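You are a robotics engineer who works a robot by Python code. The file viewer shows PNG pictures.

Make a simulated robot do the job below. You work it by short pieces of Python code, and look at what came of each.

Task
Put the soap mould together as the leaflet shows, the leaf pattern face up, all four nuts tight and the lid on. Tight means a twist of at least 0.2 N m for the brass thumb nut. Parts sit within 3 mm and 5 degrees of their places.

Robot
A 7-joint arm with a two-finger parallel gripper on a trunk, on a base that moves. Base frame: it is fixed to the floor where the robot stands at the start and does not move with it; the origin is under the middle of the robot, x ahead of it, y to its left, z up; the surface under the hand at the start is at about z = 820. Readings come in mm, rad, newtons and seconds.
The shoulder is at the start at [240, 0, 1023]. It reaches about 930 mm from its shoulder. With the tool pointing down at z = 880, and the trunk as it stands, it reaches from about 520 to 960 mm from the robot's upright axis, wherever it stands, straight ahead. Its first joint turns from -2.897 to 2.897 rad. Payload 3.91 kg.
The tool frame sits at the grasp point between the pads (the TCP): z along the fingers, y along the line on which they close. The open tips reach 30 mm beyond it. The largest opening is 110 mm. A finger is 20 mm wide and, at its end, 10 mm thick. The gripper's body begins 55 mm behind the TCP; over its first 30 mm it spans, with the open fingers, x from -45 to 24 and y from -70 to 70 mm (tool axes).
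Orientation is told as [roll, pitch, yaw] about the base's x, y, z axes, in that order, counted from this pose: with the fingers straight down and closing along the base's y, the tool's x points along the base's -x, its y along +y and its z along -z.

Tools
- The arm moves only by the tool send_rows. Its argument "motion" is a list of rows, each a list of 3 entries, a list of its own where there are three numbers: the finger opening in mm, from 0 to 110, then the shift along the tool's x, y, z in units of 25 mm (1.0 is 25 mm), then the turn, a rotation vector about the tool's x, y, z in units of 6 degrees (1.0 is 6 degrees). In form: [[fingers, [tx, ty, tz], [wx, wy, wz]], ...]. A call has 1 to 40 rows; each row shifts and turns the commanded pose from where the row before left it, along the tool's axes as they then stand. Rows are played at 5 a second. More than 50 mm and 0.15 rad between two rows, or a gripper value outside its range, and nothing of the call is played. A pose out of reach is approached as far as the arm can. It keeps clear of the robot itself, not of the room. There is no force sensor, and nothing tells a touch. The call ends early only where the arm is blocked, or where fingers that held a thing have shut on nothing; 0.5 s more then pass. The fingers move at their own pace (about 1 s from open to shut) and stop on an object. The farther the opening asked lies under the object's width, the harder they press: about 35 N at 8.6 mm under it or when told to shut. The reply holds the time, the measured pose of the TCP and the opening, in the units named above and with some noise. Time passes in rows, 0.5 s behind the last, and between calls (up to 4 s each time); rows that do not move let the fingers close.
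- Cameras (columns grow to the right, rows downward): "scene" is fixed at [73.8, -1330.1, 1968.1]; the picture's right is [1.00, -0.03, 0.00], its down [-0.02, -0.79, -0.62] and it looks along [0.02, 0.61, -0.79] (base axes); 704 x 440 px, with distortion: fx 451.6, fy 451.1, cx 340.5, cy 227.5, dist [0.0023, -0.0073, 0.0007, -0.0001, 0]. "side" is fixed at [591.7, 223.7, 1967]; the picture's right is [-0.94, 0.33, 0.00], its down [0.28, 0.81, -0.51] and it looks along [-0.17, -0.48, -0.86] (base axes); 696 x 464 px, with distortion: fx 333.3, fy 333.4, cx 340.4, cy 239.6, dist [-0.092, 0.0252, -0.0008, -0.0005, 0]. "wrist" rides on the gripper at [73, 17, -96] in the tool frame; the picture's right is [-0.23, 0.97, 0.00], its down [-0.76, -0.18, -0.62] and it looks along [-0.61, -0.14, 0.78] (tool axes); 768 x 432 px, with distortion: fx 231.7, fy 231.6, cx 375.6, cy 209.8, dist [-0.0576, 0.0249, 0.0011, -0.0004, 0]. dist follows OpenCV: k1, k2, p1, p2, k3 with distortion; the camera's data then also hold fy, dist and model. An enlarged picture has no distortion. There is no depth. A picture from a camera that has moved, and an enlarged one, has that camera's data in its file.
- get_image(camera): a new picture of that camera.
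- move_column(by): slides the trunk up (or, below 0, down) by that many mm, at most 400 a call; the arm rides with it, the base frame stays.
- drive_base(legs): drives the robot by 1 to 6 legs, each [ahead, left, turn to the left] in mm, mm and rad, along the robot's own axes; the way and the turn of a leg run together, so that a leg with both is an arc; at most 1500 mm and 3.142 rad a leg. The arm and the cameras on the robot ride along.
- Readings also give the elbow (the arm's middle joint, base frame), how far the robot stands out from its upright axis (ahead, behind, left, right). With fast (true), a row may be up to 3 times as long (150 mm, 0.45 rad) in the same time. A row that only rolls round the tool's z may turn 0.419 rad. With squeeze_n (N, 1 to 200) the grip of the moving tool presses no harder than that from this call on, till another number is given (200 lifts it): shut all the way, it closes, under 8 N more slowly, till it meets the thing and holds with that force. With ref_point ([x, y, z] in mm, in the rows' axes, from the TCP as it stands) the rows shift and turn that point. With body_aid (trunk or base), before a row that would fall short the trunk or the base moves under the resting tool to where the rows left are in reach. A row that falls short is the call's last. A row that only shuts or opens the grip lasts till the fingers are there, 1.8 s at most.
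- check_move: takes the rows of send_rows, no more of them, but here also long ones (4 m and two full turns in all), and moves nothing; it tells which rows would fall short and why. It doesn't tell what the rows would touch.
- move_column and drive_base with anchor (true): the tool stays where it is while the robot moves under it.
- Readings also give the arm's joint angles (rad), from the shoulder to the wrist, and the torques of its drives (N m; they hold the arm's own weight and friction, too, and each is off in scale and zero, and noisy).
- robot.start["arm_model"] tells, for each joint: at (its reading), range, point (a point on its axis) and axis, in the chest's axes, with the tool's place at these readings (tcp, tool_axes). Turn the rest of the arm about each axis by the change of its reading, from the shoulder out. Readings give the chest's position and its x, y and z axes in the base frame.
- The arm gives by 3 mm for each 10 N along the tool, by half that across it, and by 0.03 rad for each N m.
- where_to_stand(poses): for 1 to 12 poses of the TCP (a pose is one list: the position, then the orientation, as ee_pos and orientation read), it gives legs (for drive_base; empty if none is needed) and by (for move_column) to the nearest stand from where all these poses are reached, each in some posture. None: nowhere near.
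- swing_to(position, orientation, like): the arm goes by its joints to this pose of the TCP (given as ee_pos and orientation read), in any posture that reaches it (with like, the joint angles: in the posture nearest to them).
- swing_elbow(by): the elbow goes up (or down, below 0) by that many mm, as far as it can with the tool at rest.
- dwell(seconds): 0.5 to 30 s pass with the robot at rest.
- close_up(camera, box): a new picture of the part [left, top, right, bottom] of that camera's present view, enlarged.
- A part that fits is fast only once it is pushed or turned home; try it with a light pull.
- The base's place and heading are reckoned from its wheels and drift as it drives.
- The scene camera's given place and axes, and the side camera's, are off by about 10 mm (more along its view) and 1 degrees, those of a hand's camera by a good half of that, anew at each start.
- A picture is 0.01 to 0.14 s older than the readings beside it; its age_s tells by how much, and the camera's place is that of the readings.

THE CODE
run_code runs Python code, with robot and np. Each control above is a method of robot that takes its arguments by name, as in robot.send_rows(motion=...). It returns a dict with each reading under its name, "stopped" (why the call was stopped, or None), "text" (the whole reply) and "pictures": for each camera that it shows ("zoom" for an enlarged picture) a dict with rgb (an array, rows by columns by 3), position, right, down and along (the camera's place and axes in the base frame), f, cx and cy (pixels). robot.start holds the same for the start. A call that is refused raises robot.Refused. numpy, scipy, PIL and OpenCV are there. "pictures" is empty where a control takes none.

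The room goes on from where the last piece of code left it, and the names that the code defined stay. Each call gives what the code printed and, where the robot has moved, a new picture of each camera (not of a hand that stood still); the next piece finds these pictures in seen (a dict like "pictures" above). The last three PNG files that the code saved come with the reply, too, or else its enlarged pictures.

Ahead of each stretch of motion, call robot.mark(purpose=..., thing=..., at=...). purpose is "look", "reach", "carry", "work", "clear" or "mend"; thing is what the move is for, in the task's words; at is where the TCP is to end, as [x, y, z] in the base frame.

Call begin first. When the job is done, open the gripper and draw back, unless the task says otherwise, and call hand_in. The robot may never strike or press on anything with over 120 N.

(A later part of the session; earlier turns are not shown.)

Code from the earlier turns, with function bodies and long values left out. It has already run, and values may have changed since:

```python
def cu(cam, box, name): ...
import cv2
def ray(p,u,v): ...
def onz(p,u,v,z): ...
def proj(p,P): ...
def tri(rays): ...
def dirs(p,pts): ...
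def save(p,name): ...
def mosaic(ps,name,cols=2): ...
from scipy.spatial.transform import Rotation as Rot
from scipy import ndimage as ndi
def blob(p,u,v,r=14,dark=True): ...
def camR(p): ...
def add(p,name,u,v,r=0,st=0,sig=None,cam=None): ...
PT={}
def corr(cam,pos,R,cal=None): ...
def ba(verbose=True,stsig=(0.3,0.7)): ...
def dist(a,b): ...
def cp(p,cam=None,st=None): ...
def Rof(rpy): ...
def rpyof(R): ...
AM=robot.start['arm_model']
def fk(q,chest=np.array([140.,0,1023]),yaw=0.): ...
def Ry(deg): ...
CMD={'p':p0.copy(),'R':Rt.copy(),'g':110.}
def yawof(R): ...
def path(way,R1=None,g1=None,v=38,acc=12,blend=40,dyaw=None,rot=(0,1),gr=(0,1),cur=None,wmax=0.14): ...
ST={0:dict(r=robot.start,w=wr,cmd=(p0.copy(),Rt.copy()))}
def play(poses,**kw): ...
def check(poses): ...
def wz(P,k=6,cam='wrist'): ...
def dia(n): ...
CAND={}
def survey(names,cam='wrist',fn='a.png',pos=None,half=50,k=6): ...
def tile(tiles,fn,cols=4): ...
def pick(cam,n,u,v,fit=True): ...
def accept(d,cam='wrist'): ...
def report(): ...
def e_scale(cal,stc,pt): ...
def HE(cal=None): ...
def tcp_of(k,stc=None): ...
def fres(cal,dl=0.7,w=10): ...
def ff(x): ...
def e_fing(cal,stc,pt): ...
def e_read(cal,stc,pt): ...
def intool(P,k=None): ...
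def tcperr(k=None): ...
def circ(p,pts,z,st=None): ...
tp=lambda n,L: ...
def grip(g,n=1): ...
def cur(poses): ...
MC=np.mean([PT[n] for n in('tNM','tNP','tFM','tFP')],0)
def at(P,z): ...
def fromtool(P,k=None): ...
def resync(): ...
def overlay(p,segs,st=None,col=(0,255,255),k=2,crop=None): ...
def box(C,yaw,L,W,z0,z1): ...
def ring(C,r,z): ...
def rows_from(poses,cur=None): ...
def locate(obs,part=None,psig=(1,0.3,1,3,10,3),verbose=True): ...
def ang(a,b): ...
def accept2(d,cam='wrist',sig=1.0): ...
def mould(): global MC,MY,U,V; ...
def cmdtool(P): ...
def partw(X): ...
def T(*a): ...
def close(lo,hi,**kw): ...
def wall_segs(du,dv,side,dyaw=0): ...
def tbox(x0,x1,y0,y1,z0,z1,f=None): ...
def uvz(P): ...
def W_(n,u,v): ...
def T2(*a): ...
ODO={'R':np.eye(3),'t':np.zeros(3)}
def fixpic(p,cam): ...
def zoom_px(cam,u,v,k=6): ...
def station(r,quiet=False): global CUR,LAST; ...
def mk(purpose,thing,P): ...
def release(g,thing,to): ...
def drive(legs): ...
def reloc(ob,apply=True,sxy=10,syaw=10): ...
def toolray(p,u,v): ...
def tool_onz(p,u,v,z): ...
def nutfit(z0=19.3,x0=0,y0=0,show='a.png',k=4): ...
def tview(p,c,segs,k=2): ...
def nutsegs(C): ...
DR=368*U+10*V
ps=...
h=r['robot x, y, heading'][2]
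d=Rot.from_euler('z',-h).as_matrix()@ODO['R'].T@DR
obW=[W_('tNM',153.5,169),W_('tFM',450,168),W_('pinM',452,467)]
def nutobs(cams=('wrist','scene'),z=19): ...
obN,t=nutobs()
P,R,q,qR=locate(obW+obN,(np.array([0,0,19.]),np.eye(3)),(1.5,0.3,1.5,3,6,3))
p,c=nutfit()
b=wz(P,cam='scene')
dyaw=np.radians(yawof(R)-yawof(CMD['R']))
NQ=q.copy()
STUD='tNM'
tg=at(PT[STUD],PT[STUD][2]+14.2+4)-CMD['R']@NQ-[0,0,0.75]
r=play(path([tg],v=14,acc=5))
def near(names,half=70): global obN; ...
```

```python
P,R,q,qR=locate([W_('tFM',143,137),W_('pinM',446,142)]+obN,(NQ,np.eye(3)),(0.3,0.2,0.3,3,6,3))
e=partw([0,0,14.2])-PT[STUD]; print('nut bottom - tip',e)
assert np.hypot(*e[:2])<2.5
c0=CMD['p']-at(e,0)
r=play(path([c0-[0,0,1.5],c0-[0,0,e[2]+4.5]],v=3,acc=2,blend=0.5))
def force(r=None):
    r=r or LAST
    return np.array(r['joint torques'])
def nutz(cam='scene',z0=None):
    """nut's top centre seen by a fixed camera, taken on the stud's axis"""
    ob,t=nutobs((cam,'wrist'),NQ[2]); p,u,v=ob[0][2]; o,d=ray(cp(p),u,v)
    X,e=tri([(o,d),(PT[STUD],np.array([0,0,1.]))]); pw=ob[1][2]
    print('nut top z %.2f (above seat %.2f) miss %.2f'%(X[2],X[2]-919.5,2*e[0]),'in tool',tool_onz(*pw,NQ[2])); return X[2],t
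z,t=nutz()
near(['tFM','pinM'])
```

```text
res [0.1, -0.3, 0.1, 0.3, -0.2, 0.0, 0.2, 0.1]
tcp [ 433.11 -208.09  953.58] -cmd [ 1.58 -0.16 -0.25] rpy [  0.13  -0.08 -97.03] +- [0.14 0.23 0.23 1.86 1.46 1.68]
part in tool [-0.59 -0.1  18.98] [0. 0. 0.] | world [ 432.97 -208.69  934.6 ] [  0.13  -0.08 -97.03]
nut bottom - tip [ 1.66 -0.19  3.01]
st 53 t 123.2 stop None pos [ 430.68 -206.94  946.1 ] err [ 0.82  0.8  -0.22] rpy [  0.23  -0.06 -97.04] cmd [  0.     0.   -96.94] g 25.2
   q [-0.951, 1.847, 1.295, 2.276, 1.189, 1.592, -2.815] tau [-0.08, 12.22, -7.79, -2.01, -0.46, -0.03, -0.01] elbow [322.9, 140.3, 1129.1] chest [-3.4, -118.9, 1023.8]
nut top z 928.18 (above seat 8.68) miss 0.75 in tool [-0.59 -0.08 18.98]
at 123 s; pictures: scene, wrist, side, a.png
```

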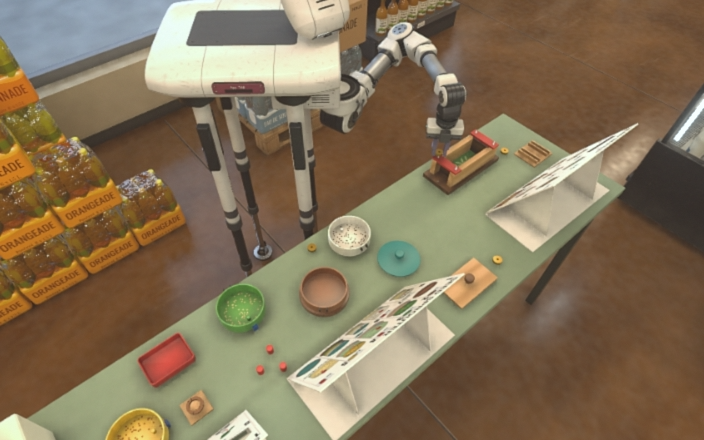

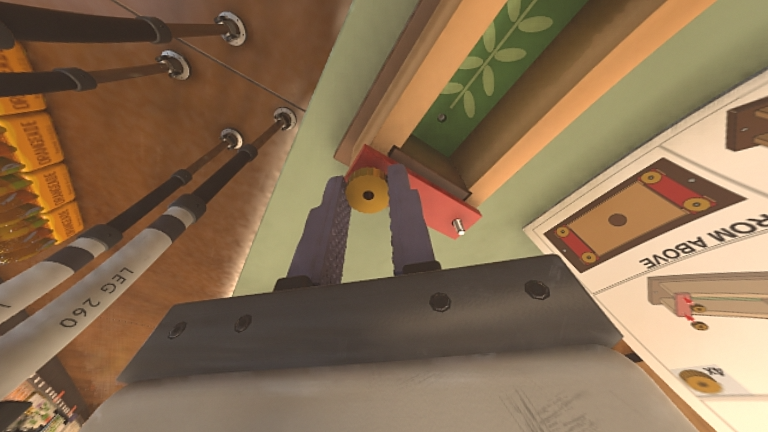

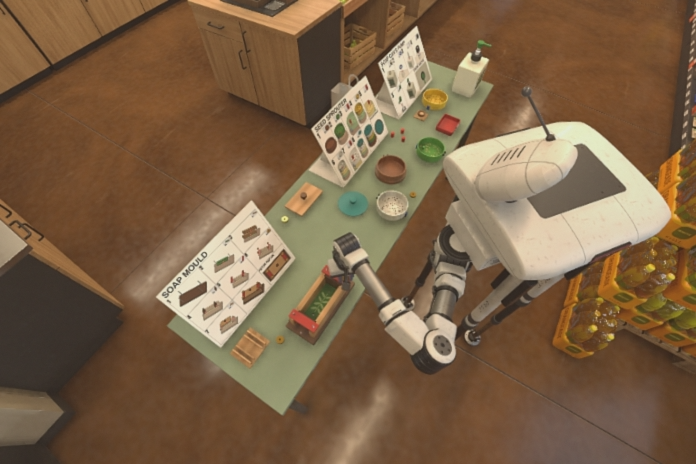

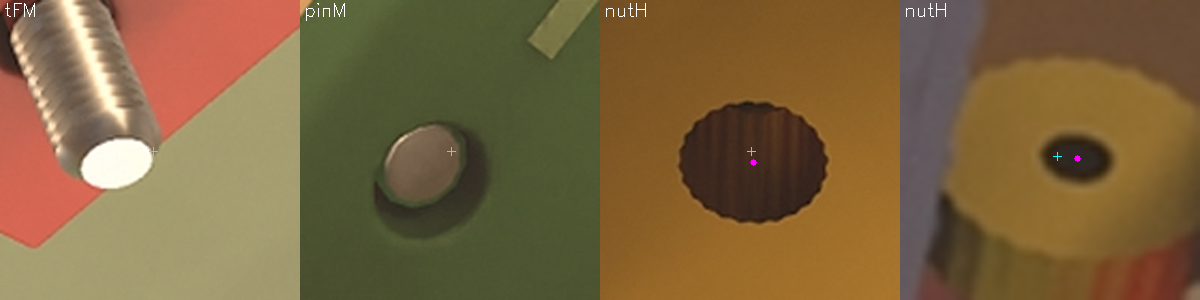

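```python
P,R,q,qR=locate([W_('tFM',116,164),W_('pinM',422,164)]+obN,(NQ,np.eye(3)),(0.3,0.2,0.3,3,6,3))
e=partw([0,0,14.2])-PT[STUD]; print('nut bottom - tip',e)
def greg(qj):
    R=np.eye(3);t=np.zeros(3);pts=[];axs=[];Rs=[]
    for i in range(7):
        a=np.array(AM['axis'][i]);a=a/np.linalg.norm(a);c=np.array(AM['point'][i])
        pts.append((R@c+t)/1000);axs.append(R@a)
        Ri=Rot.from_rotvec(a*(qj[i]-AM['at'][i])).as_matrix();t=t+R@(c-Ri@c);R=R@Ri;Rs.append(R)
    Y=np.zeros((7,35));up=np.array([0,0,9.81])
    for j in range(7):
        Y[j,28+j]=1
        for i in range(j,7):
            Y[j,4*i]=axs[j]@np.cross(pts[i]-pts[j],up)
            for k in range(3): Y[j,4*i+1+k]=0.1*axs[j]@np.cross(Rs[i][:,k],up)
    return Y
free=[0,1,2,3,4,5,7,9,10,15,16,21,22,24,27,28,30,33,34,36,38,39,40,41,42,44,46,47,48,50,51,52]
Y=np.vstack([greg(ST[k]['r']['joint angles']) for k in free]);y=np.concatenate([ST[k]['r']['joint torques'] for k in free])
SG=np.array([.35,.4,.35,.45,.07,.07,.04]);w_=np.tile(1/SG,len(free))
GP=np.linalg.solve((Y*w_[:,None]).T@(Y*w_[:,None])+0.3*np.eye(35),(Y*w_[:,None]).T@(y*w_))
print('rms',np.sqrt(((Y@GP-y).reshape(-1,7)**2).mean(0)))
def force(r=None):
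    """force the tool applies (N, base axes) and the wrist twist"""
    r=r or LAST; qj=r['joint angles']; d=np.array(r['joint torques'])-greg(qj)@GP
    P,R,pts,axs=fk(qj); P=P+R@[0,0,25]; J=np.cross(axs,(P-pts)/1000)
    F=np.linalg.lstsq(J[:6]/SG[:6,None],(d-d[6]*(axs@axs[6]))[:6]/SG[:6],rcond=None)[0]
    return np.round(F,1),round(d[6],2)
for k in(8,12,14,19,20,26,32,37,45,53): print(k,force(ST[k]['r']))
r=play(path([CMD['p']-at(e,0)*0.8-[0,0,4]],v=2,acc=2)); print(force())
z,t=nutz()
```

```text
res [0.3, -0.2, 0.1, 0.3, -0.3, 0.0, 0.4, 0.2]
tcp [ 430.86 -207.54  947.  ] -cmd [0.99 0.2  0.68] rpy [  0.24  -0.09 -97.02] +- [0.14 0.23 0.22 1.89 1.47 1.68]
part in tool [-0.59 -0.11 18.99] [0. 0. 0.] | world [ 430.76 -208.16  928.01] [  0.24  -0.09 -97.02]
nut bottom - tip [-0.53  0.33 -3.58]
rms [0.3  0.36 0.3  0.33 0.07 0.08 0.04]
8 (array([ 0.1,  0. , -3.6]), np.float64(0.06))
12 (array([-0.1, -0.3,  1.7]), np.float64(-0.02))
14 (array([-0.4, -0.2, -1.3]), np.float64(0.07))
19 (array([ 3.5, -1.2, -0.1]), np.float64(-0.01))
20 (array([ 2.5, -1.3,  1.2]), np.float64(-0.08))
26 (array([-0.6, -0.8, -5.1]), np.float64(-0.09))
32 (array([ 1.1, -0.6, -5.9]), np.float64(-0.04))
37 (array([-0.7,  0.4, -0.7]), np.float64(0.02))
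45 (array([-0.7, -0.2, -0.7]), np.float64(-0.01))
53 (array([-1.9, -0. , -0.1]), np.float64(0.0))
st 54 t 124.3 stop None pos [ 432.19 -207.94  941.5 ] err [ 1.9   0.07 -0.82] rpy [  0.11  -0.06 -97.04] cmd [  0.     0.   -96.94] g 25.2
   q [-0.948, 1.843, 1.307, 2.278, 1.197, 1.587, -2.815] tau [0.31, 11.98, -7.93, -2.2, -0.5, -0.16, 0.1] elbow [322.9, 140.8, 1130.5] chest [-3.4, -118.8, 1023.7]
(array([-1.9, -0.6,  0. ]), np.float64(0.11))
nut top z 923.48 (above seat 3.98) miss 0.14 in tool [-0.47 -0.03 18.98]
at 124 s; pictures: scene, wrist, side, 369_zoom.png, 370_zoom.png
```

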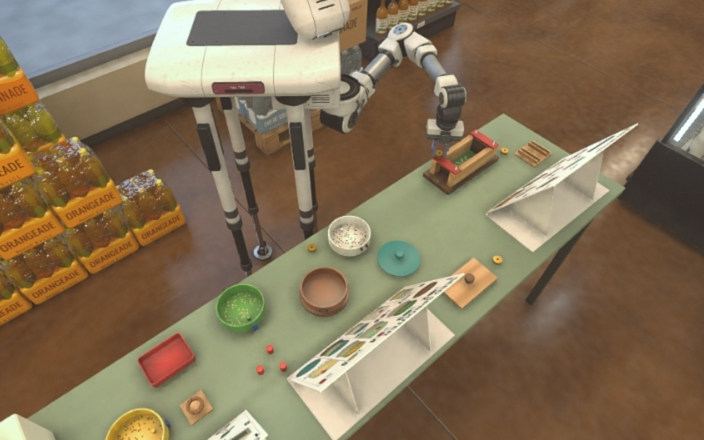

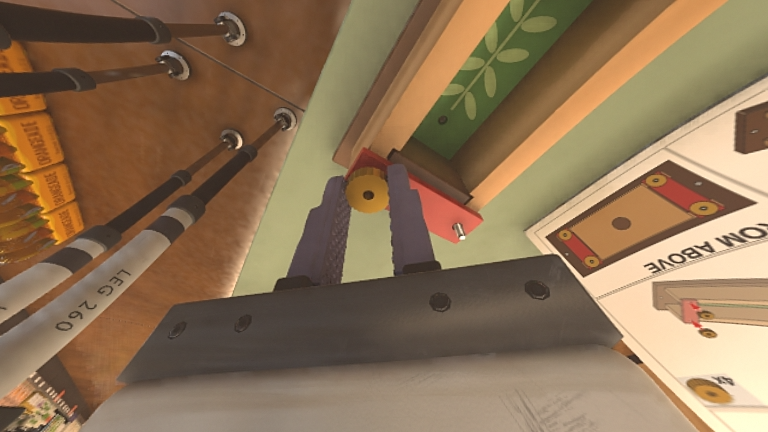

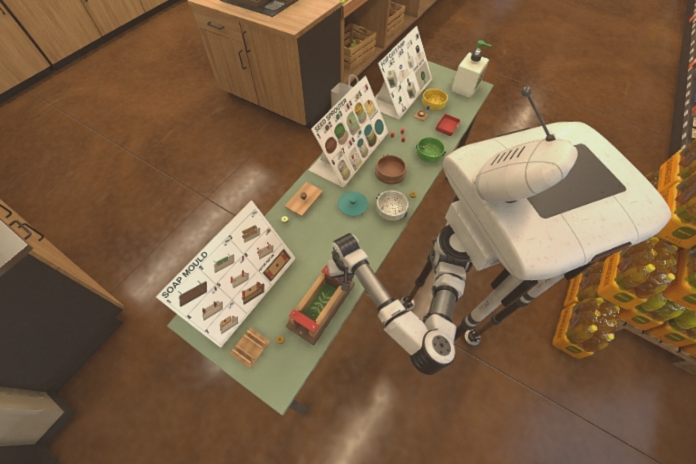

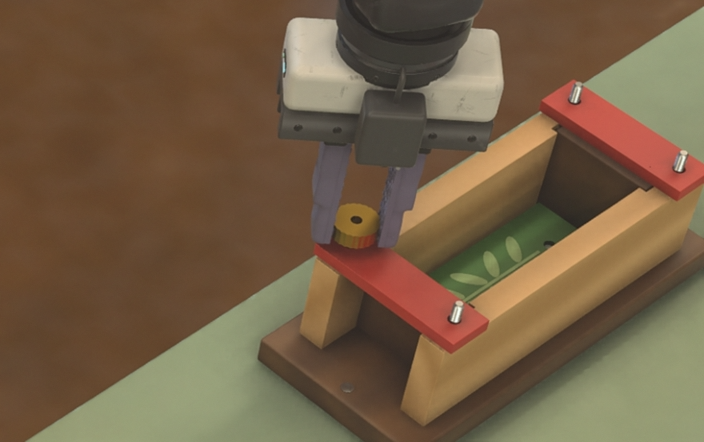

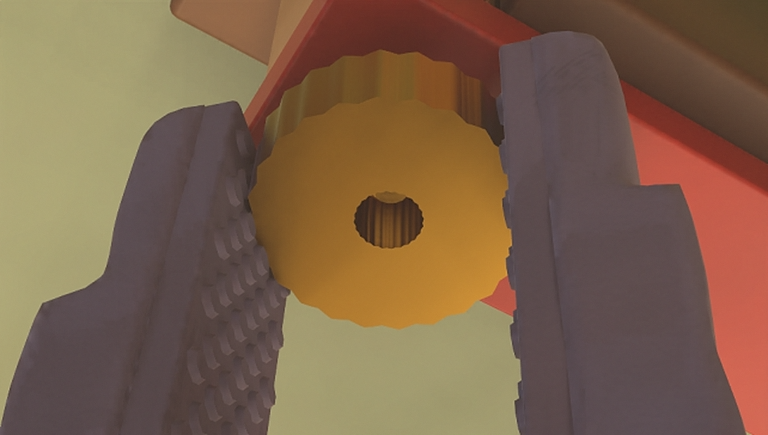

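```python
r=play(path([CMD['p']+[0.3,0,-3]],v=2,acc=2)); print(force())
z,t=nutz(); tile(t,'a.png')
```

```text
st 55 t 124.9 stop None pos [ 432.19 -207.94  941.4 ] err [1.6  0.07 2.08] rpy [  0.11  -0.06 -97.04] cmd [  0.     0.   -96.94] g 25.2
   q [-0.948, 1.843, 1.309, 2.276, 1.199, 1.585, -2.815] tau [0.05, 10.99, -5.93, -2.02, 0.09, -0.24, -0.06] elbow [322.9, 140.8, 1130.5] chest [-3.7, -118.8, 1023.9]
(array([ 0.6, -0.6, -7.2]), np.float64(-0.05))
nut top z 923.49 (above seat 3.99) miss 0.18 in tool [-0.43 -0.01 18.98]
at 125 s; pictures: scene, wrist, side, a.png
```

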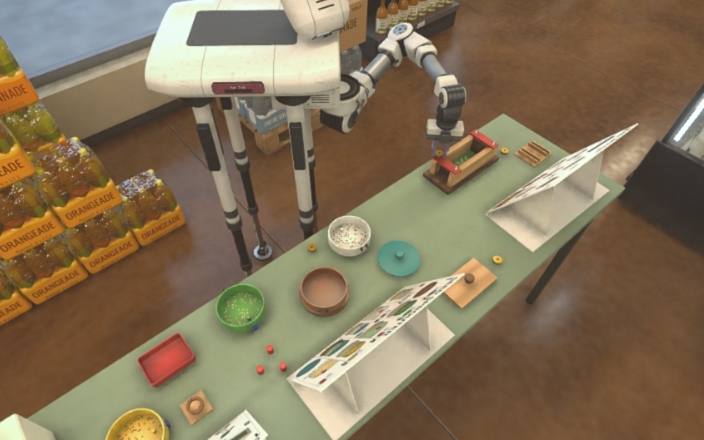

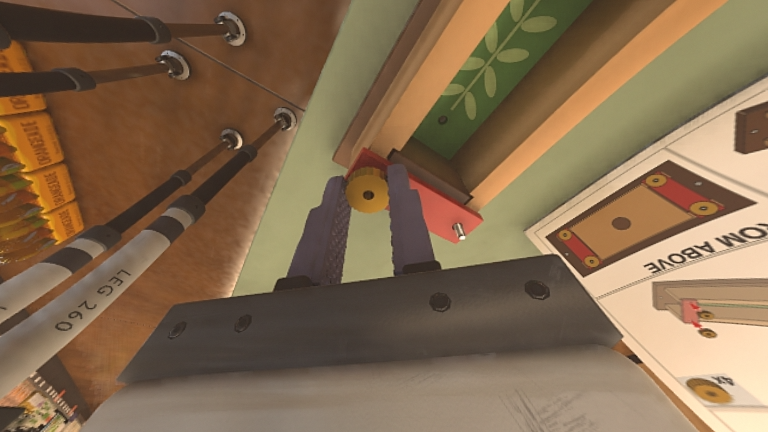

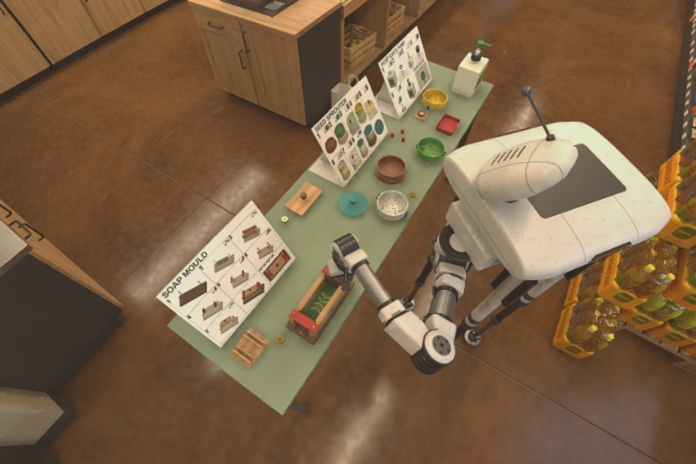

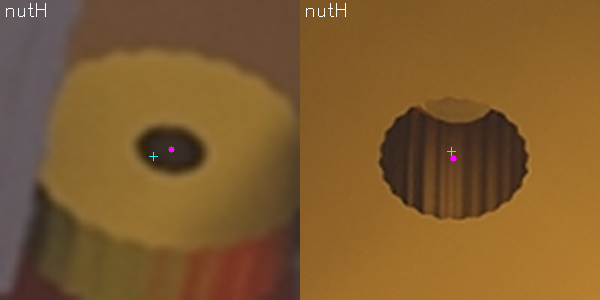

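```python
def spin(deg,g=None,step=22,cur=None):
    """roll about the tool's z; positive is clockwise from above"""
    p,R,g0=(CMD['p'],CMD['R'],CMD['g']) if cur is None else cur
    n=1
    while True:
        k=np.arange(n); sp=np.minimum(step,np.minimum((k+1)*step/2,(n-k)*step/2))
        if sp.sum()>=abs(deg): break
        n+=1
    return [(p.copy(),R@Rot.from_euler('z',np.radians(a)).as_matrix(),g0 if g is None else g) for a in np.cumsum(sp)/sp.sum()*deg]
mk('work','brass thumb nut',CMD['p'])
r=play(spin(180)); print(force())
z,t=nutz(); tile(t,'a.png')
```

```text
st 56 t 127.3 stop None pos [ 430.29 -208.54  942.2 ] err [-0.3  -0.53  2.88] rpy [-0.29  0.23 83.04] cmd [ 0.    0.   83.06] g 25.2
   q [-0.913, 1.731, 1.265, 2.278, 1.251, 1.689, 0.284] tau [-0.69, 12.26, -6.67, -1.37, 0.21, 0.26, 0.01] elbow [340.7, 140.7, 1091.9] chest [-4.7, -119.2, 1024.3]
(array([ 0.7,  1.7, -4.4]), np.float64(0.02))
nut top z 922.93 (above seat 3.43) miss 0.14 in tool [-0.46 -0.03 18.98]
at 127 s; pictures: scene, wrist, side, a.png
```

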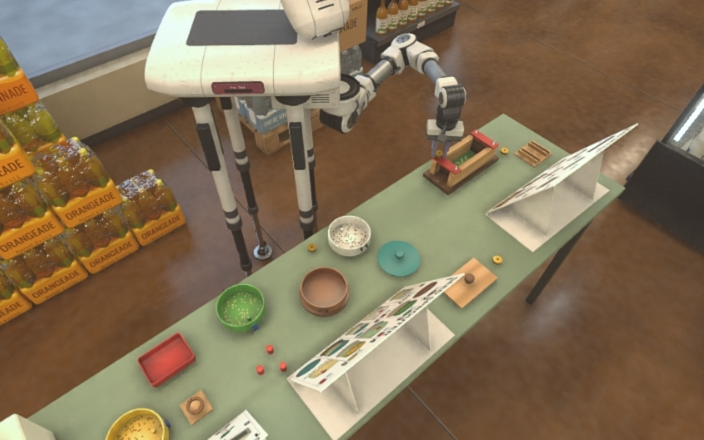

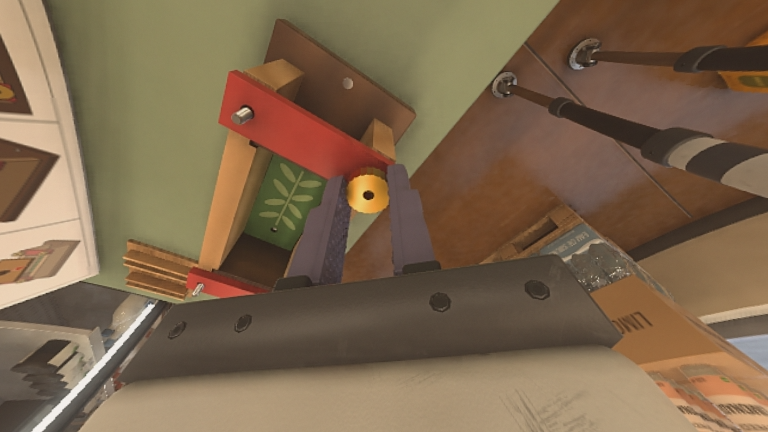

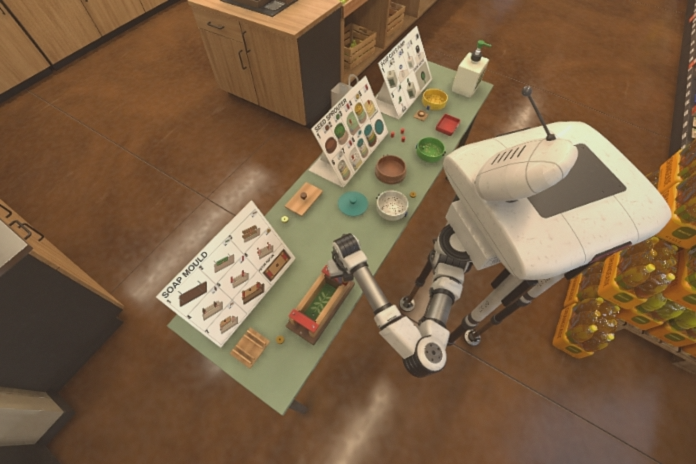

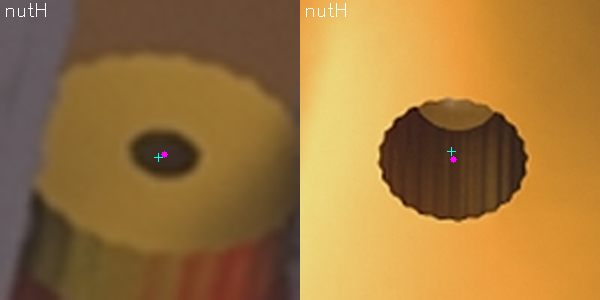

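```python
r=play(spin(148,step=23.5)); print(force())
z,t=nutz(); tile(t,'a.png')
print([l for l in r['text'].split('\n') if 'allow' in l])
```

```text
st 57 t 129.4 stop None pos [ 429.98 -206.54  941.7 ] err [-0.61  1.46  2.38] rpy [ -0.06  -0.06 -64.95] cmd [  0.     0.   -64.94] g 25.5
   q [-0.89, 1.655, 1.232, 2.276, 1.281, 1.768, 2.847] tau [-0.3, 12.94, -6.88, -1.97, 0.62, -0.29, -0.02] elbow [346.2, 138.3, 1063.9] chest [-4.6, -118.9, 1023.3]
(array([ 2.9, -0.4, -4.2]), np.float64(-0.01))
nut top z 922.22 (above seat 2.72) miss 0.48 in tool [-0.53 -0.06 18.98]
["joints allow a turn about the tool's z of: [0.175, -5.934]"]
at 129 s; pictures: scene, wrist, side, a.png
```

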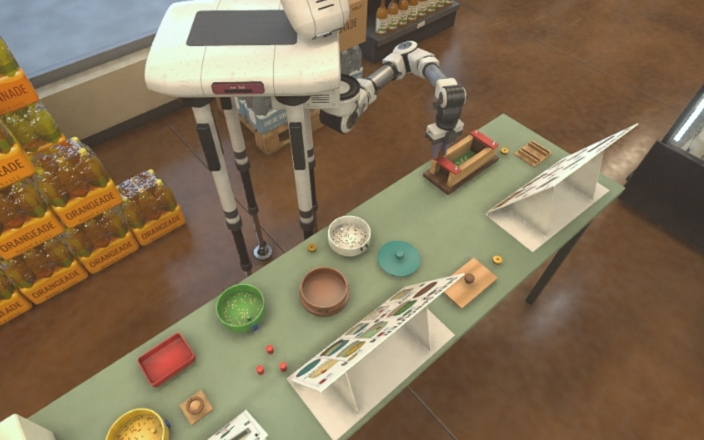

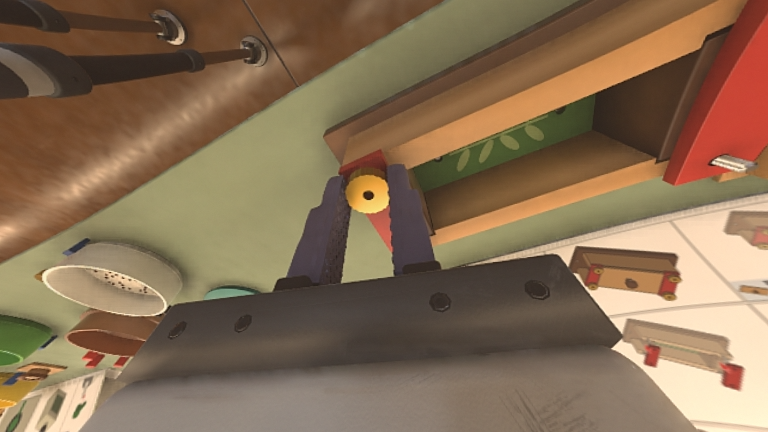

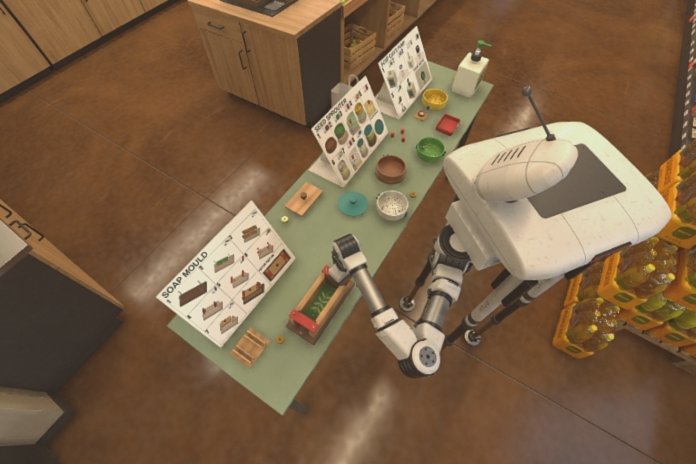

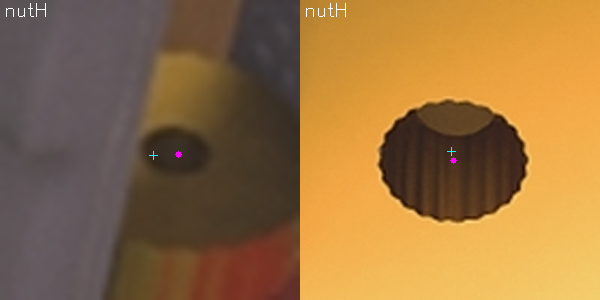

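```python
def rewind(deg,shift=(0,0,0)):
    r=play(grip(38))
    if abs(r['gripper_width']-38)>4: r=play(grip(38))
    ps=[(CMD['p']+np.array(shift,float),CMD['R']@Rot.from_euler('z',np.radians(-8)).as_matrix(),38)]
    ps+=spin(-(deg-8),step=23.5,cur=ps[-1])
    r=play(ps); assert not r['stopped']
rewind(328,(-0.2,-0.4,1.5))
z,t=nutz()
close(23,30); print(force())
z,t2=nutz()
r=play(spin(165,step=23.5)); print(force())
z,t3=nutz(); tile(t+t2+t3,'a.png',6)
```

```text
st 58 t 130.1 stop None pos [ 432.19 -207.24  939.  ] err [ 1.59  0.77 -0.32] rpy [  0.06  -0.17 -64.95] cmd [  0.     0.   -64.94] g 38.0
   q [-0.89, 1.653, 1.236, 2.276, 1.286, 1.765, 2.847] tau [-0.5, 13.09, -8.63, -1.95, 0.01, -0.07, 0.07] elbow [347.0, 139.7, 1065.4] chest [-4.3, -119.0, 1023.2]
st 59 t 133.8 stop None pos [ 431.29 -208.74  940.7 ] err [ 0.9  -0.33 -0.12] rpy [  0.23  -0.11 -96.81] cmd [  0.     0.   -96.94] g 38.0
   q [-0.972, 1.955, 1.353, 2.278, 1.145, 1.478, -2.78] tau [-0.43, 11.52, -7.67, -3.27, -0.04, 0.16, 0.05] elbow [310.0, 136.3, 1164.2] chest [-4.1, -119.0, 1023.2]
nut top z 922.57 (above seat 3.07) miss 0.00 in tool [ 1.33  0.27 18.98]
st 60 t 134.5 stop None pos [ 431.49 -208.64  940.7 ] err [ 1.1  -0.23 -0.12] rpy [  0.23  -0.11 -96.81] cmd [  0.     0.   -96.94] g 25.3
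   q [-0.972, 1.953, 1.354, 2.278, 1.145, 1.478, -2.78] tau [-0.78, 12.04, -7.64, -2.59, -0.13, -0.02, -0.02] elbow [310.0, 136.3, 1164.2] chest [-4.2, -119.0, 1023.2]
(array([-0.5,  0.4, -0.1]), np.float64(-0.01))
nut top z 922.58 (above seat 3.08) miss 0.04 in tool [ 1.21  0.01 18.98]
st 61 t 136.7 stop None pos [ 432.09 -207.24  942.1 ] err [1.69 1.17 1.28] rpy [-0.    0.17 97.83] cmd [ 0.    0.   98.06] g 25.3
   q [-0.915, 1.731, 1.264, 2.278, 1.248, 1.693, 0.028] tau [0.83, 12.64, -8.66, -1.7, 0.08, -0.68, -0.01] elbow [336.9, 139.4, 1091.4] chest [-4.1, -118.7, 1023.0]
(array([ 0.8, -2.4,  0.4]), np.float64(0.0))
nut top z 922.00 (above seat 2.50) miss 0.08 in tool [ 1.2   0.02 18.98]
at 137 s; pictures: scene, wrist, side, a.png
```

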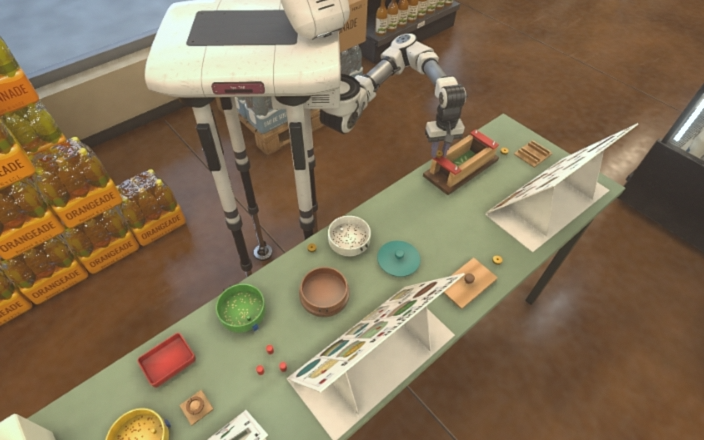

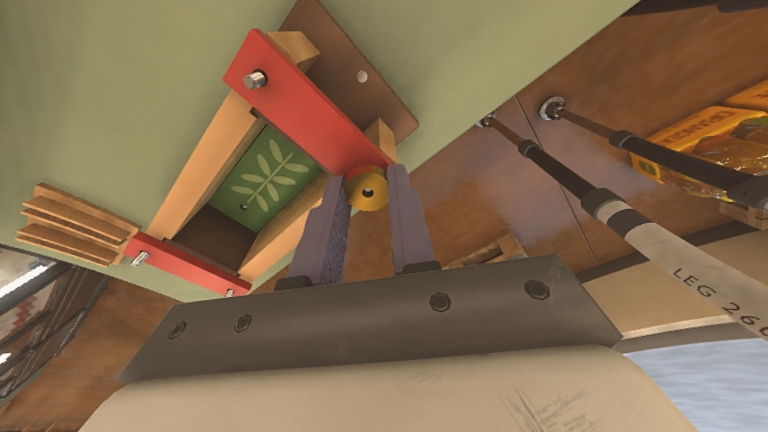

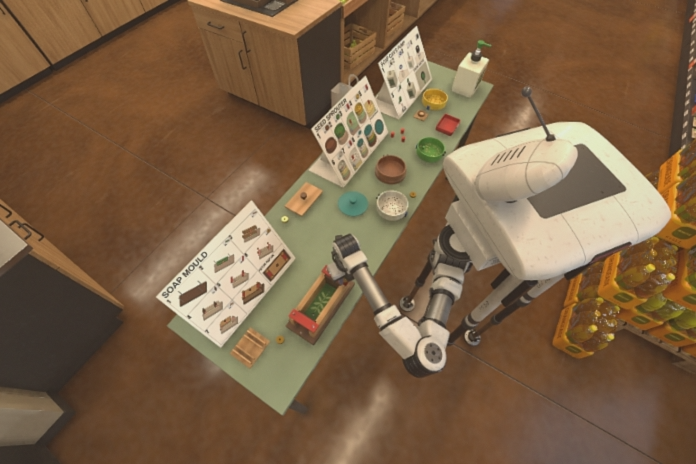

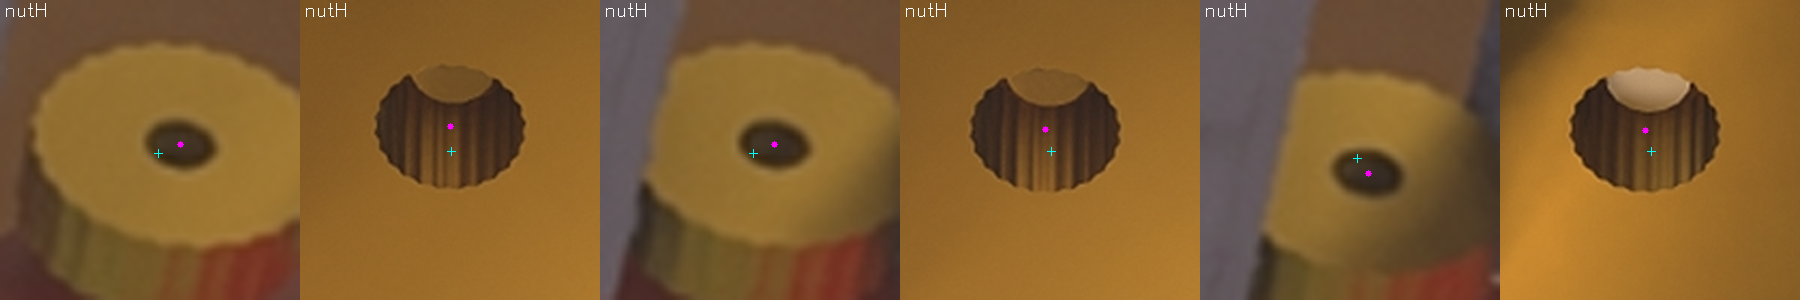

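```python
pA,_=nutfit()
r=play(spin(163,step=23.5)); print(force())
z,t=nutz(); pB,_=nutfit()
tile([pA['rgb'][60:380,220:550],pB['rgb'][60:380,220:550]],'a.png')
```

```text
st 62 t 138.8 stop None pos [ 431.29 -208.24  940.9 ] err [0.9  0.17 0.08] rpy [  0.23  -0.4  -65.3 ] cmd [  0.     0.   -64.94] g 25.3
   q [-0.895, 1.672, 1.236, 2.279, 1.278, 1.747, 2.855] tau [-1.04, 12.61, -7.62, -0.98, -0.56, 0.66, 0.07] elbow [346.3, 139.3, 1070.2] chest [-3.8, -119.8, 1022.1]
(array([-2.7,  3. , -0.1]), np.float64(0.08))
nut top z 921.50 (above seat 2.00) miss 0.55 in tool [ 1.13  0.03 18.98]
at 139 s; pictures: scene, wrist, side, a.png
```

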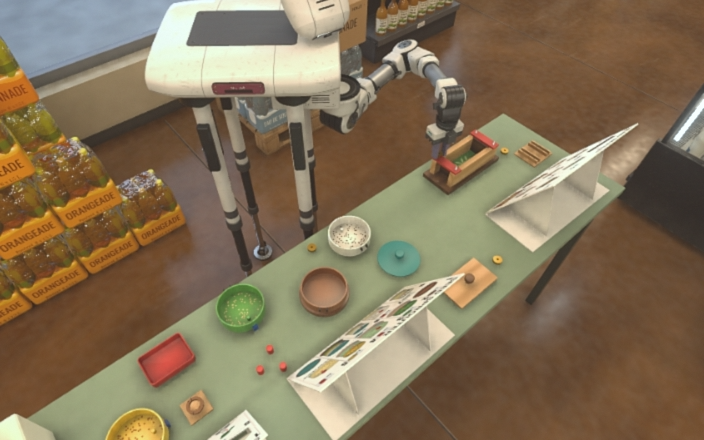

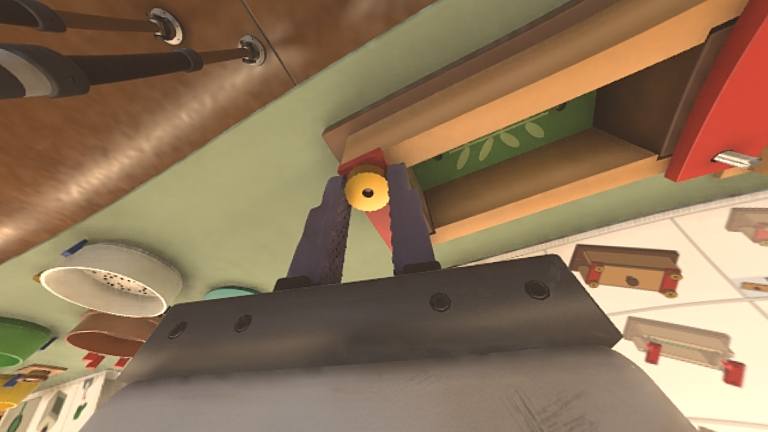

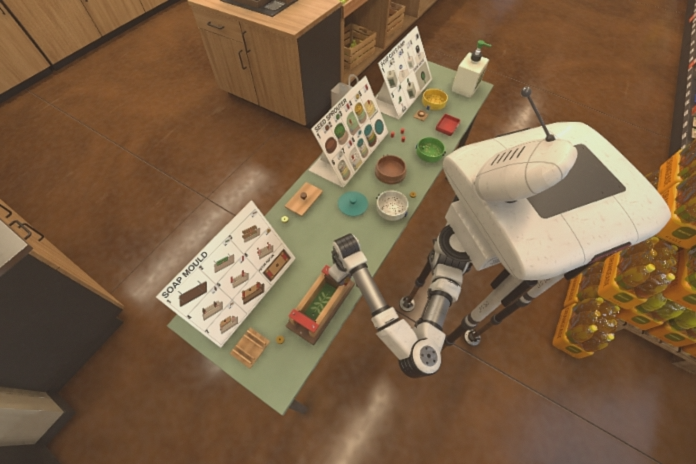

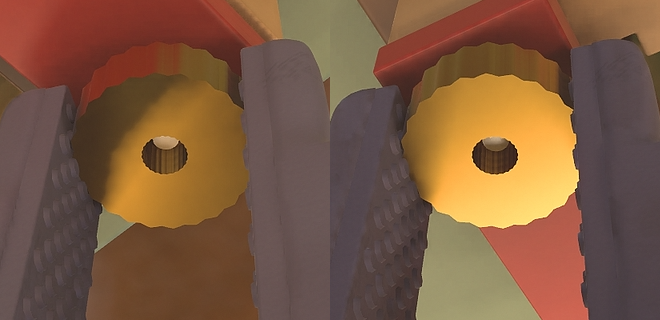

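```python
rewind(328,(0.2,1.1,-0.8))
close(23,30)
z,t2=nutz(); pA,_=nutfit(); ims=[pA['rgb'][60:380,220:550]]
for d_ in(165,163):
    r=play(spin(d_,step=23.5)); F,tw=force(); print(F,tw)
    z,t=nutz(); ims.append(nutfit()[0]['rgb'][60:380,220:550])
    if tw>0.15 or r['stopped']: break
tile(ims,'a.png')
```

```text
st 63 t 139.8 stop None pos [ 431.09 -208.44  940.6 ] err [ 0.7  -0.03 -0.22] rpy [  0.4   -0.06 -65.01] cmd [  0.     0.   -64.94] g 38.1
   q [-0.894, 1.674, 1.237, 2.281, 1.278, 1.751, 2.848] tau [-0.1, 13.45, -8.06, -1.96, 0.0, -0.09, -0.05] elbow [345.6, 138.1, 1070.7] chest [-4.0, -119.6, 1022.1]
st 64 t 143.4 stop None pos [ 431.38 -205.84  938.8 ] err [ 0.79  1.47 -1.22] rpy [  0.23   0.23 -96.69] cmd [  0.     0.   -96.94] g 38.1
   q [-0.983, 1.979, 1.368, 2.283, 1.138, 1.454, -2.768] tau [-0.44, 11.74, -7.95, -2.89, -0.11, -0.1, 0.06] elbow [303.9, 133.8, 1172.1] chest [-5.0, -119.4, 1023.4]
st 65 t 144.4 stop None pos [ 431.68 -206.64  939.5 ] err [ 1.09  0.67 -0.52] rpy [  0.29   0.23 -96.69] cmd [  0.     0.   -96.94] g 25.2
   q [-0.983, 1.977, 1.368, 2.281, 1.14, 1.452, -2.766] tau [0.57, 12.11, -7.3, -2.31, -0.61, 0.28, 0.06] elbow [303.9, 133.8, 1172.1] chest [-4.9, -119.4, 1023.4]
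nut top z 921.70 (above seat 2.20) miss 0.14 in tool [-1.94 -0.21 18.98]
st 66 t 146.7 stop None pos [ 429.59 -209.54  939.4 ] err [-1.   -2.24 -0.62] rpy [-0.4   0.23 97.77] cmd [ 0.    0.   98.06] g 25.1
   q [-0.911, 1.719, 1.262, 2.283, 1.262, 1.696, 0.023] tau [-2.3, 13.41, -7.56, -1.65, -0.59, 1.36, -0.01] elbow [338.3, 140.1, 1087.0] chest [-4.8, -119.8, 1022.5]
[-3.3  6.1  1.8] 0.0
nut top z 921.27 (above seat 1.77) miss 0.03 in tool [-1.52 -0.21 18.98]
st 67 t 149.4 stop None pos [ 430.88 -207.04  939.7 ] err [ 0.29  0.27 -0.32] rpy [  0.    -0.23 -65.12] cmd [  0.     0.   -64.94] g 25.1
   q [-0.897, 1.663, 1.236, 2.283, 1.281, 1.758, 2.85] tau [-0.11, 15.71, -11.65, -3.31, 0.14, 0.02, -0.01] elbow [343.4, 139.2, 1066.0] chest [-3.6, -119.2, 1022.5]
[ 0.6  0.6 12.8] 0.0
nut top z 920.12 (above seat 0.62) miss 0.49 in tool [-1.49 -0.16 18.98]
at 149 s; pictures: scene, wrist, side, a.png
```

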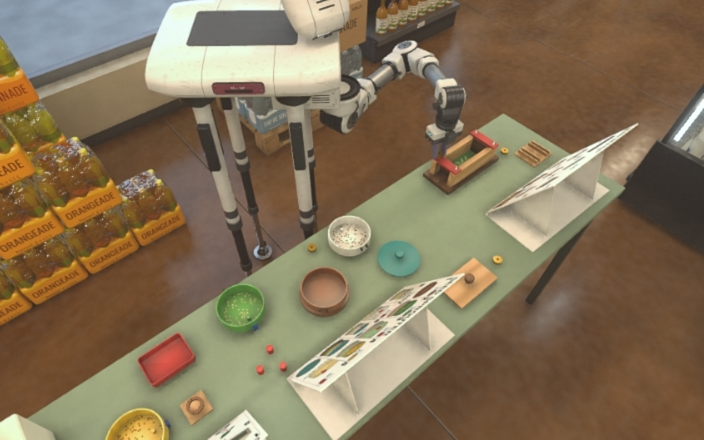

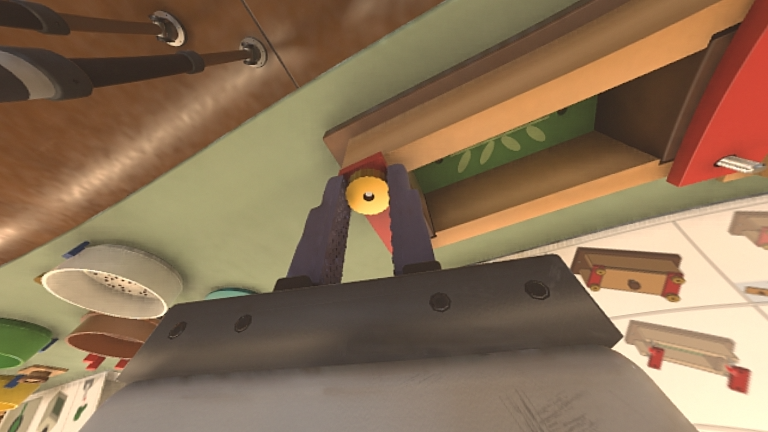

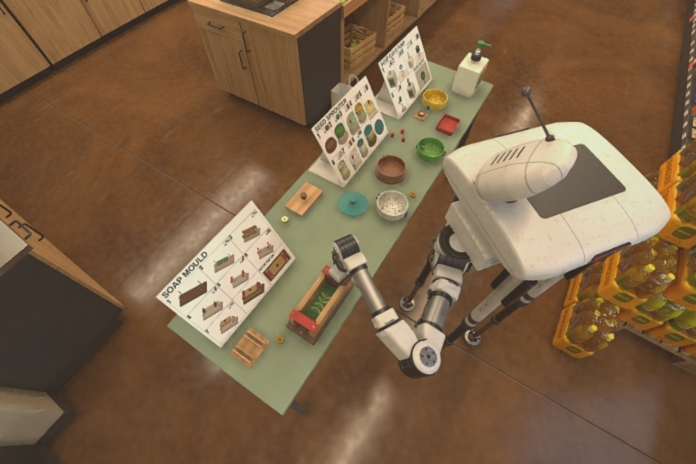

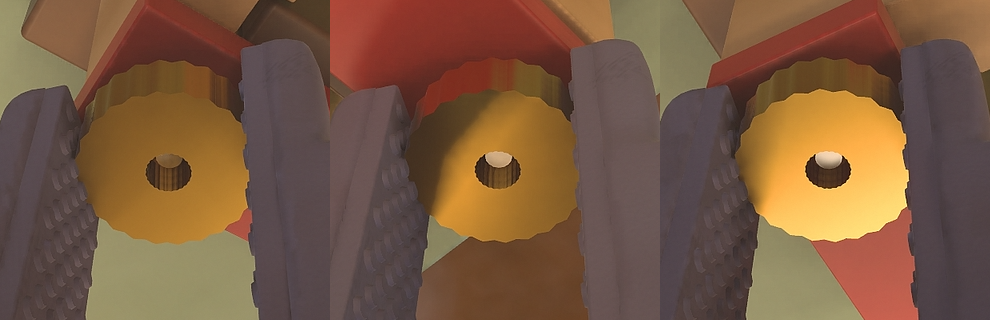

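```python
def nut_in_tool(ztop):
    ob,t=nutobs(('wrist',),18.5); zt=(CMD['p'][2]+LAST['ee_pos'][2]+tcp_of(CUR)[0][2])/3+0.2-ztop
    return tool_onz(*ob[0][2],zt)
def regrip(ztop):
    n=nut_in_tool(ztop); print('nut in tool',n); assert np.hypot(n[0],n[1])<4
    if np.hypot(n[0],n[1])>0.7:
        p_=CMD['p']+CMD['R']@np.array([n[0],n[1],0])*0.8
        r=play([(p_,CMD['R'],34),(p_,CMD['R'],0)])
    else: r=play(grip(0))
    if r['gripper_width']>28: r=play(grip(0))
    assert 23<r['gripper_width']<28
def stroke(deg):
    ps=[(CMD['p']-[0,0,1.1*deg/360],CMD['R']@Rot.from_euler('z',np.radians(8)).as_matrix(),0)]
    ps+=spin(deg-8,step=23.5,cur=ps[-1])
    r=play(ps); F,tw=force(); print('   force',F,'twist',tw); return tw>0.15 or bool(r['stopped'])
rewind(328,(0,-0.7,-0.6))
z,t2=nutz(); regrip(z)
ims=[nutfit()[0]['rgb'][60:380,220:550]]
for d_ in(165,163):
    tight=stroke(d_)
    z,t=nutz(); ims.append(nutfit()[0]['rgb'][60:380,220:550])
    if tight: break
tile(ims,'a.png')
```

```text
st 68 t 150.8 stop None pos [ 430.99 -207.94  940.9 ] err [ 0.4  -0.63  0.88] rpy [  0.    -0.11 -65.12] cmd [  0.     0.   -64.94] g 38.5
   q [-0.895, 1.663, 1.234, 2.278, 1.278, 1.759, 2.85] tau [-0.73, 13.06, -8.26, -1.53, 0.04, -0.06, -0.05] elbow [344.8, 137.2, 1067.0] chest [-4.0, -119.2, 1022.7]
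st 69 t 154.7 stop None pos [ 430.39 -208.24  939.5 ] err [-0.2  -0.23  0.08] rpy [  0.06  -0.06 -96.81] cmd [  0.     0.   -96.94] g 38.5
   q [-0.977, 1.96, 1.358, 2.281, 1.143, 1.471, -2.773] tau [-0.22, 12.38, -7.49, -2.77, 0.02, -0.13, -0.01] elbow [307.7, 138.1, 1161.0] chest [-4.0, -119.2, 1022.7]
nut top z 920.78 (above seat 1.28) miss 0.08 in tool [ 0.06  0.92 18.98]
nut in tool [ 0.28  0.99 18.64]
st 70 t 155.7 stop None pos [ 430.79 -208.64  939.9 ] err [-0.62 -0.76  0.48] rpy [  0.06  -0.06 -96.81] cmd [  0.     0.   -96.94] g 25.3
   q [-0.976, 1.96, 1.36, 2.278, 1.143, 1.47, -2.773] tau [-0.42, 11.85, -7.79, -3.16, 0.0, -0.11, 0.01] elbow [307.7, 138.1, 1161.0] chest [-4.0, -119.2, 1022.7]
st 71 t 157.9 stop None pos [ 430.69 -208.94  939.4 ] err [-0.72 -1.06  0.49] rpy [-0.17  0.23 97.71] cmd [ 0.    0.   98.06] g 25.2
   q [-0.918, 1.731, 1.272, 2.281, 1.255, 1.681, 0.031] tau [-1.53, 13.24, -7.87, -2.1, 0.12, 0.51, -0.07] elbow [335.5, 141.6, 1086.2] chest [-6.6, -119.4, 1024.2]
   force [0.2 2.9 0.5] twist -0.06
nut top z 920.11 (above seat 0.61) miss 0.03 in tool [ 0.03 -0.01 18.98]
st 72 t 160.0 stop None pos [ 431.38 -207.14  938.2 ] err [-0.02  0.74 -0.22] rpy [  0.17  -0.11 -65.01] cmd [  0.     0.   -64.94] g 25.2
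   q [-0.881, 1.632, 1.225, 2.279, 1.297, 1.789, 2.838] tau [-0.29, 13.3, -8.1, -2.24, 0.04, 0.32, -0.08] elbow [349.1, 135.1, 1055.3] chest [-3.7, -119.3, 1022.9]
   force [0.  1.7 1. ] twist -0.07
nut top z 919.22 (above seat -0.28) miss 0.84 in tool [-0.01 -0.01 18.98]
at 160 s; pictures: scene, wrist, side, a.png
```

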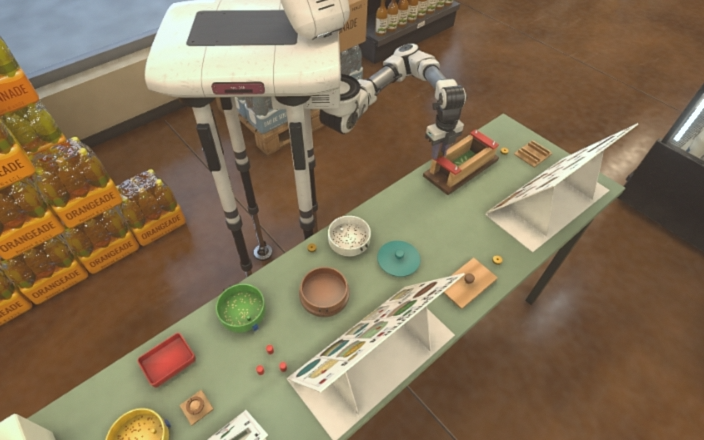

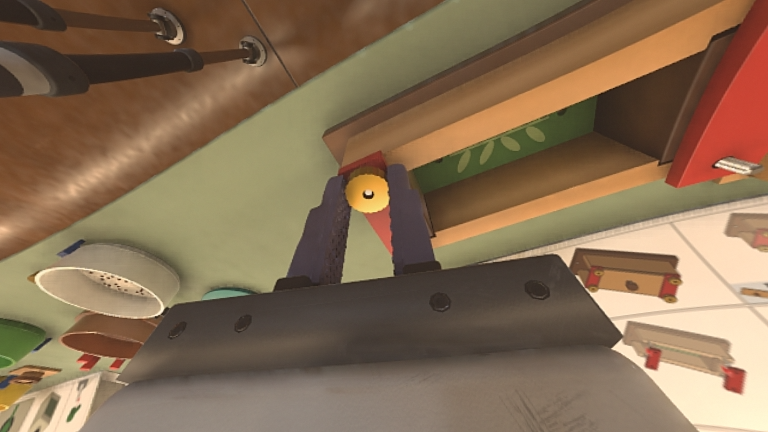

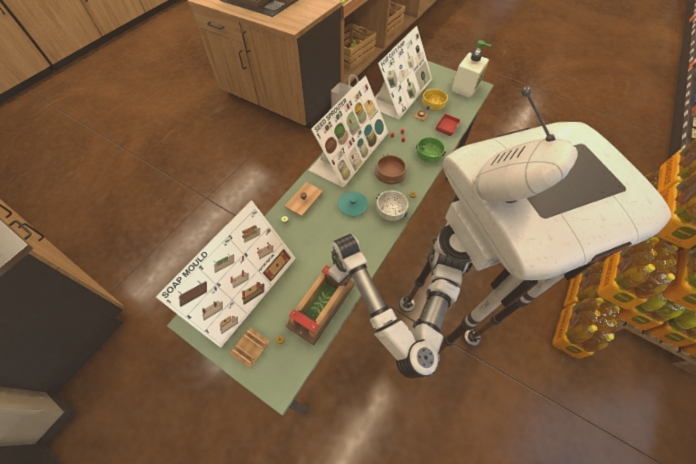

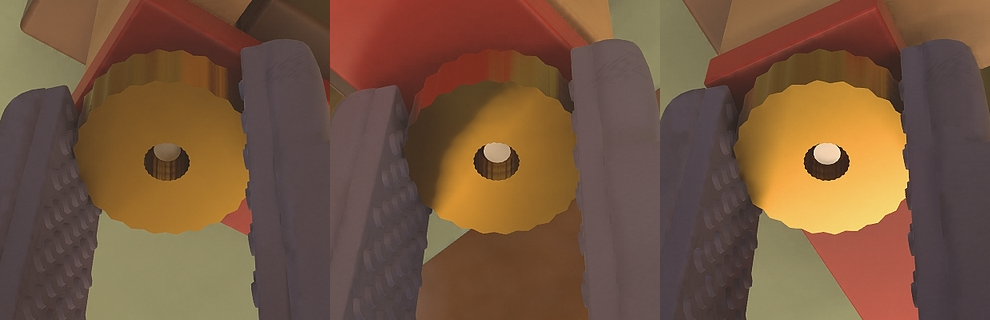

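```python
rewind(328)
z,t2=nutz(); regrip(z)
ims=[nutfit()[0]['rgb'][60:380,220:550]]; TOT=1312
for d_ in(90,40,40,40,40,40):
    tight=stroke(d_); TOT+=d_; print('total',TOT)
    z,t=nutz(); ims.append(nutfit()[0]['rgb'][60:380,220:550])
    if tight: break
tile(ims,'a.png')
```

```text
st 73 t 160.7 stop None pos [ 431.78 -206.24  938.4 ] err [ 0.38  1.64 -0.02] rpy [  0.17  -0.11 -65.01] cmd [  0.     0.   -64.94] g 38.4
   q [-0.883, 1.63, 1.225, 2.281, 1.299, 1.789, 2.841] tau [-0.25, 14.15, -7.43, -1.44, 0.06, -0.03, -0.04] elbow [348.0, 138.8, 1056.5] chest [-3.7, -119.3, 1022.9]
st 74 t 164.5 stop None pos [ 431.98 -206.24  938.5 ] err [0.58 1.64 0.08] rpy [  0.23   0.06 -96.64] cmd [  0.     0.   -96.94] g 38.4
   q [-0.977, 1.951, 1.361, 2.279, 1.152, 1.473, -2.777] tau [-0.49, 12.57, -7.65, -3.27, -0.15, -0.16, 0.02] elbow [309.5, 135.5, 1164.7] chest [-3.8, -119.5, 1023.2]
nut top z 919.69 (above seat 0.19) miss 0.02 in tool [-0.77 -0.4  18.98]
nut in tool [-0.81 -0.42 19.03]
st 75 t 165.5 stop None pos [ 431.79 -207.84  939.  ] err [0.79 0.65 0.58] rpy [  0.34  -0.17 -96.87] cmd [  0.     0.   -96.94] g 25.6
   q [-0.974, 1.951, 1.36, 2.281, 1.152, 1.471, -2.777] tau [-0.23, 11.65, -7.83, -3.04, -0.02, -0.11, -0.08] elbow [311.3, 135.3, 1162.4] chest [-3.7, -119.4, 1023.2]
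st 76 t 167.1 stop None pos [ 431.69 -207.64  938.7 ] err [0.69 0.85 0.56] rpy [  0.06   0.34 173.  ] cmd [  0.     0.   173.06] g 25.6
   q [-0.913, 1.723, 1.267, 2.283, 1.26, 1.695, -1.288] tau [0.49, 13.09, -8.58, -2.22, 0.02, -0.04, -0.01] elbow [338.3, 141.1, 1086.9] chest [-3.7, -119.3, 1023.2]
   force [0.1 0.2 1.8] twist 0.0
total 1402
nut top z 915.92 (above seat -3.58) miss 5.80 in tool [ 0.43 -0.   18.98]
st 77 t 168.2 stop None pos [ 431.79 -207.54  938.6 ] err [0.79 0.95 0.58] rpy [  0.11   0.4  133.06] cmd [  0.     0.   133.06] g 25.6
   q [-0.915, 1.717, 1.265, 2.283, 1.26, 1.696, -0.593] tau [0.34, 12.13, -8.32, -0.89, -0.68, 0.01, 0.14] elbow [339.5, 139.7, 1086.3] chest [-3.5, -119.4, 1023.1]
   force [-2.9  0.   0.8] twist 0.15
total 1442
nut top z 916.14 (above seat -3.36) miss 3.47 in tool [ 0.47 -0.   18.98]
st 78 t 169.4 stop None pos [ 431.49 -207.44  938.6 ] err [0.49 1.05 0.7 ] rpy [-0.46  0.11 93.47] cmd [ 0.    0.   93.06] g 25.5
   q [-0.906, 1.696, 1.258, 2.285, 1.276, 1.719, 0.093] tau [1.28, 11.79, -7.55, -1.05, -0.79, -0.16, 0.1] elbow [340.0, 139.2, 1078.2] chest [-4.3, -120.0, 1022.5]
   force [-3.2 -0.9 -1.5] twist 0.11
total 1482
nut top z 919.44 (above seat -0.06) miss 0.04 in tool [ 0.5  -0.09 18.98]
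st 79 t 170.5 stop None pos [ 431.39 -209.74  939.  ] err [ 0.39 -1.25  1.23] rpy [-0.34  0.   53.36] cmd [ 0.    0.   53.06] g 25.3
   q [-0.915, 1.724, 1.269, 2.283, 1.258, 1.688, 0.801] tau [0.12, 13.05, -8.02, -1.83, -0.06, 0.03, 0.24] elbow [338.6, 140.3, 1087.9] chest [-4.2, -120.0, 1022.0]
   force [-0.1  0.6  0.3] twist 0.25
total 1522
nut top z 919.30 (above seat -0.20) miss 0.03 in tool [-0.57 -0.07 18.98]
at 170 s; pictures: scene, wrist, side, a.png
```

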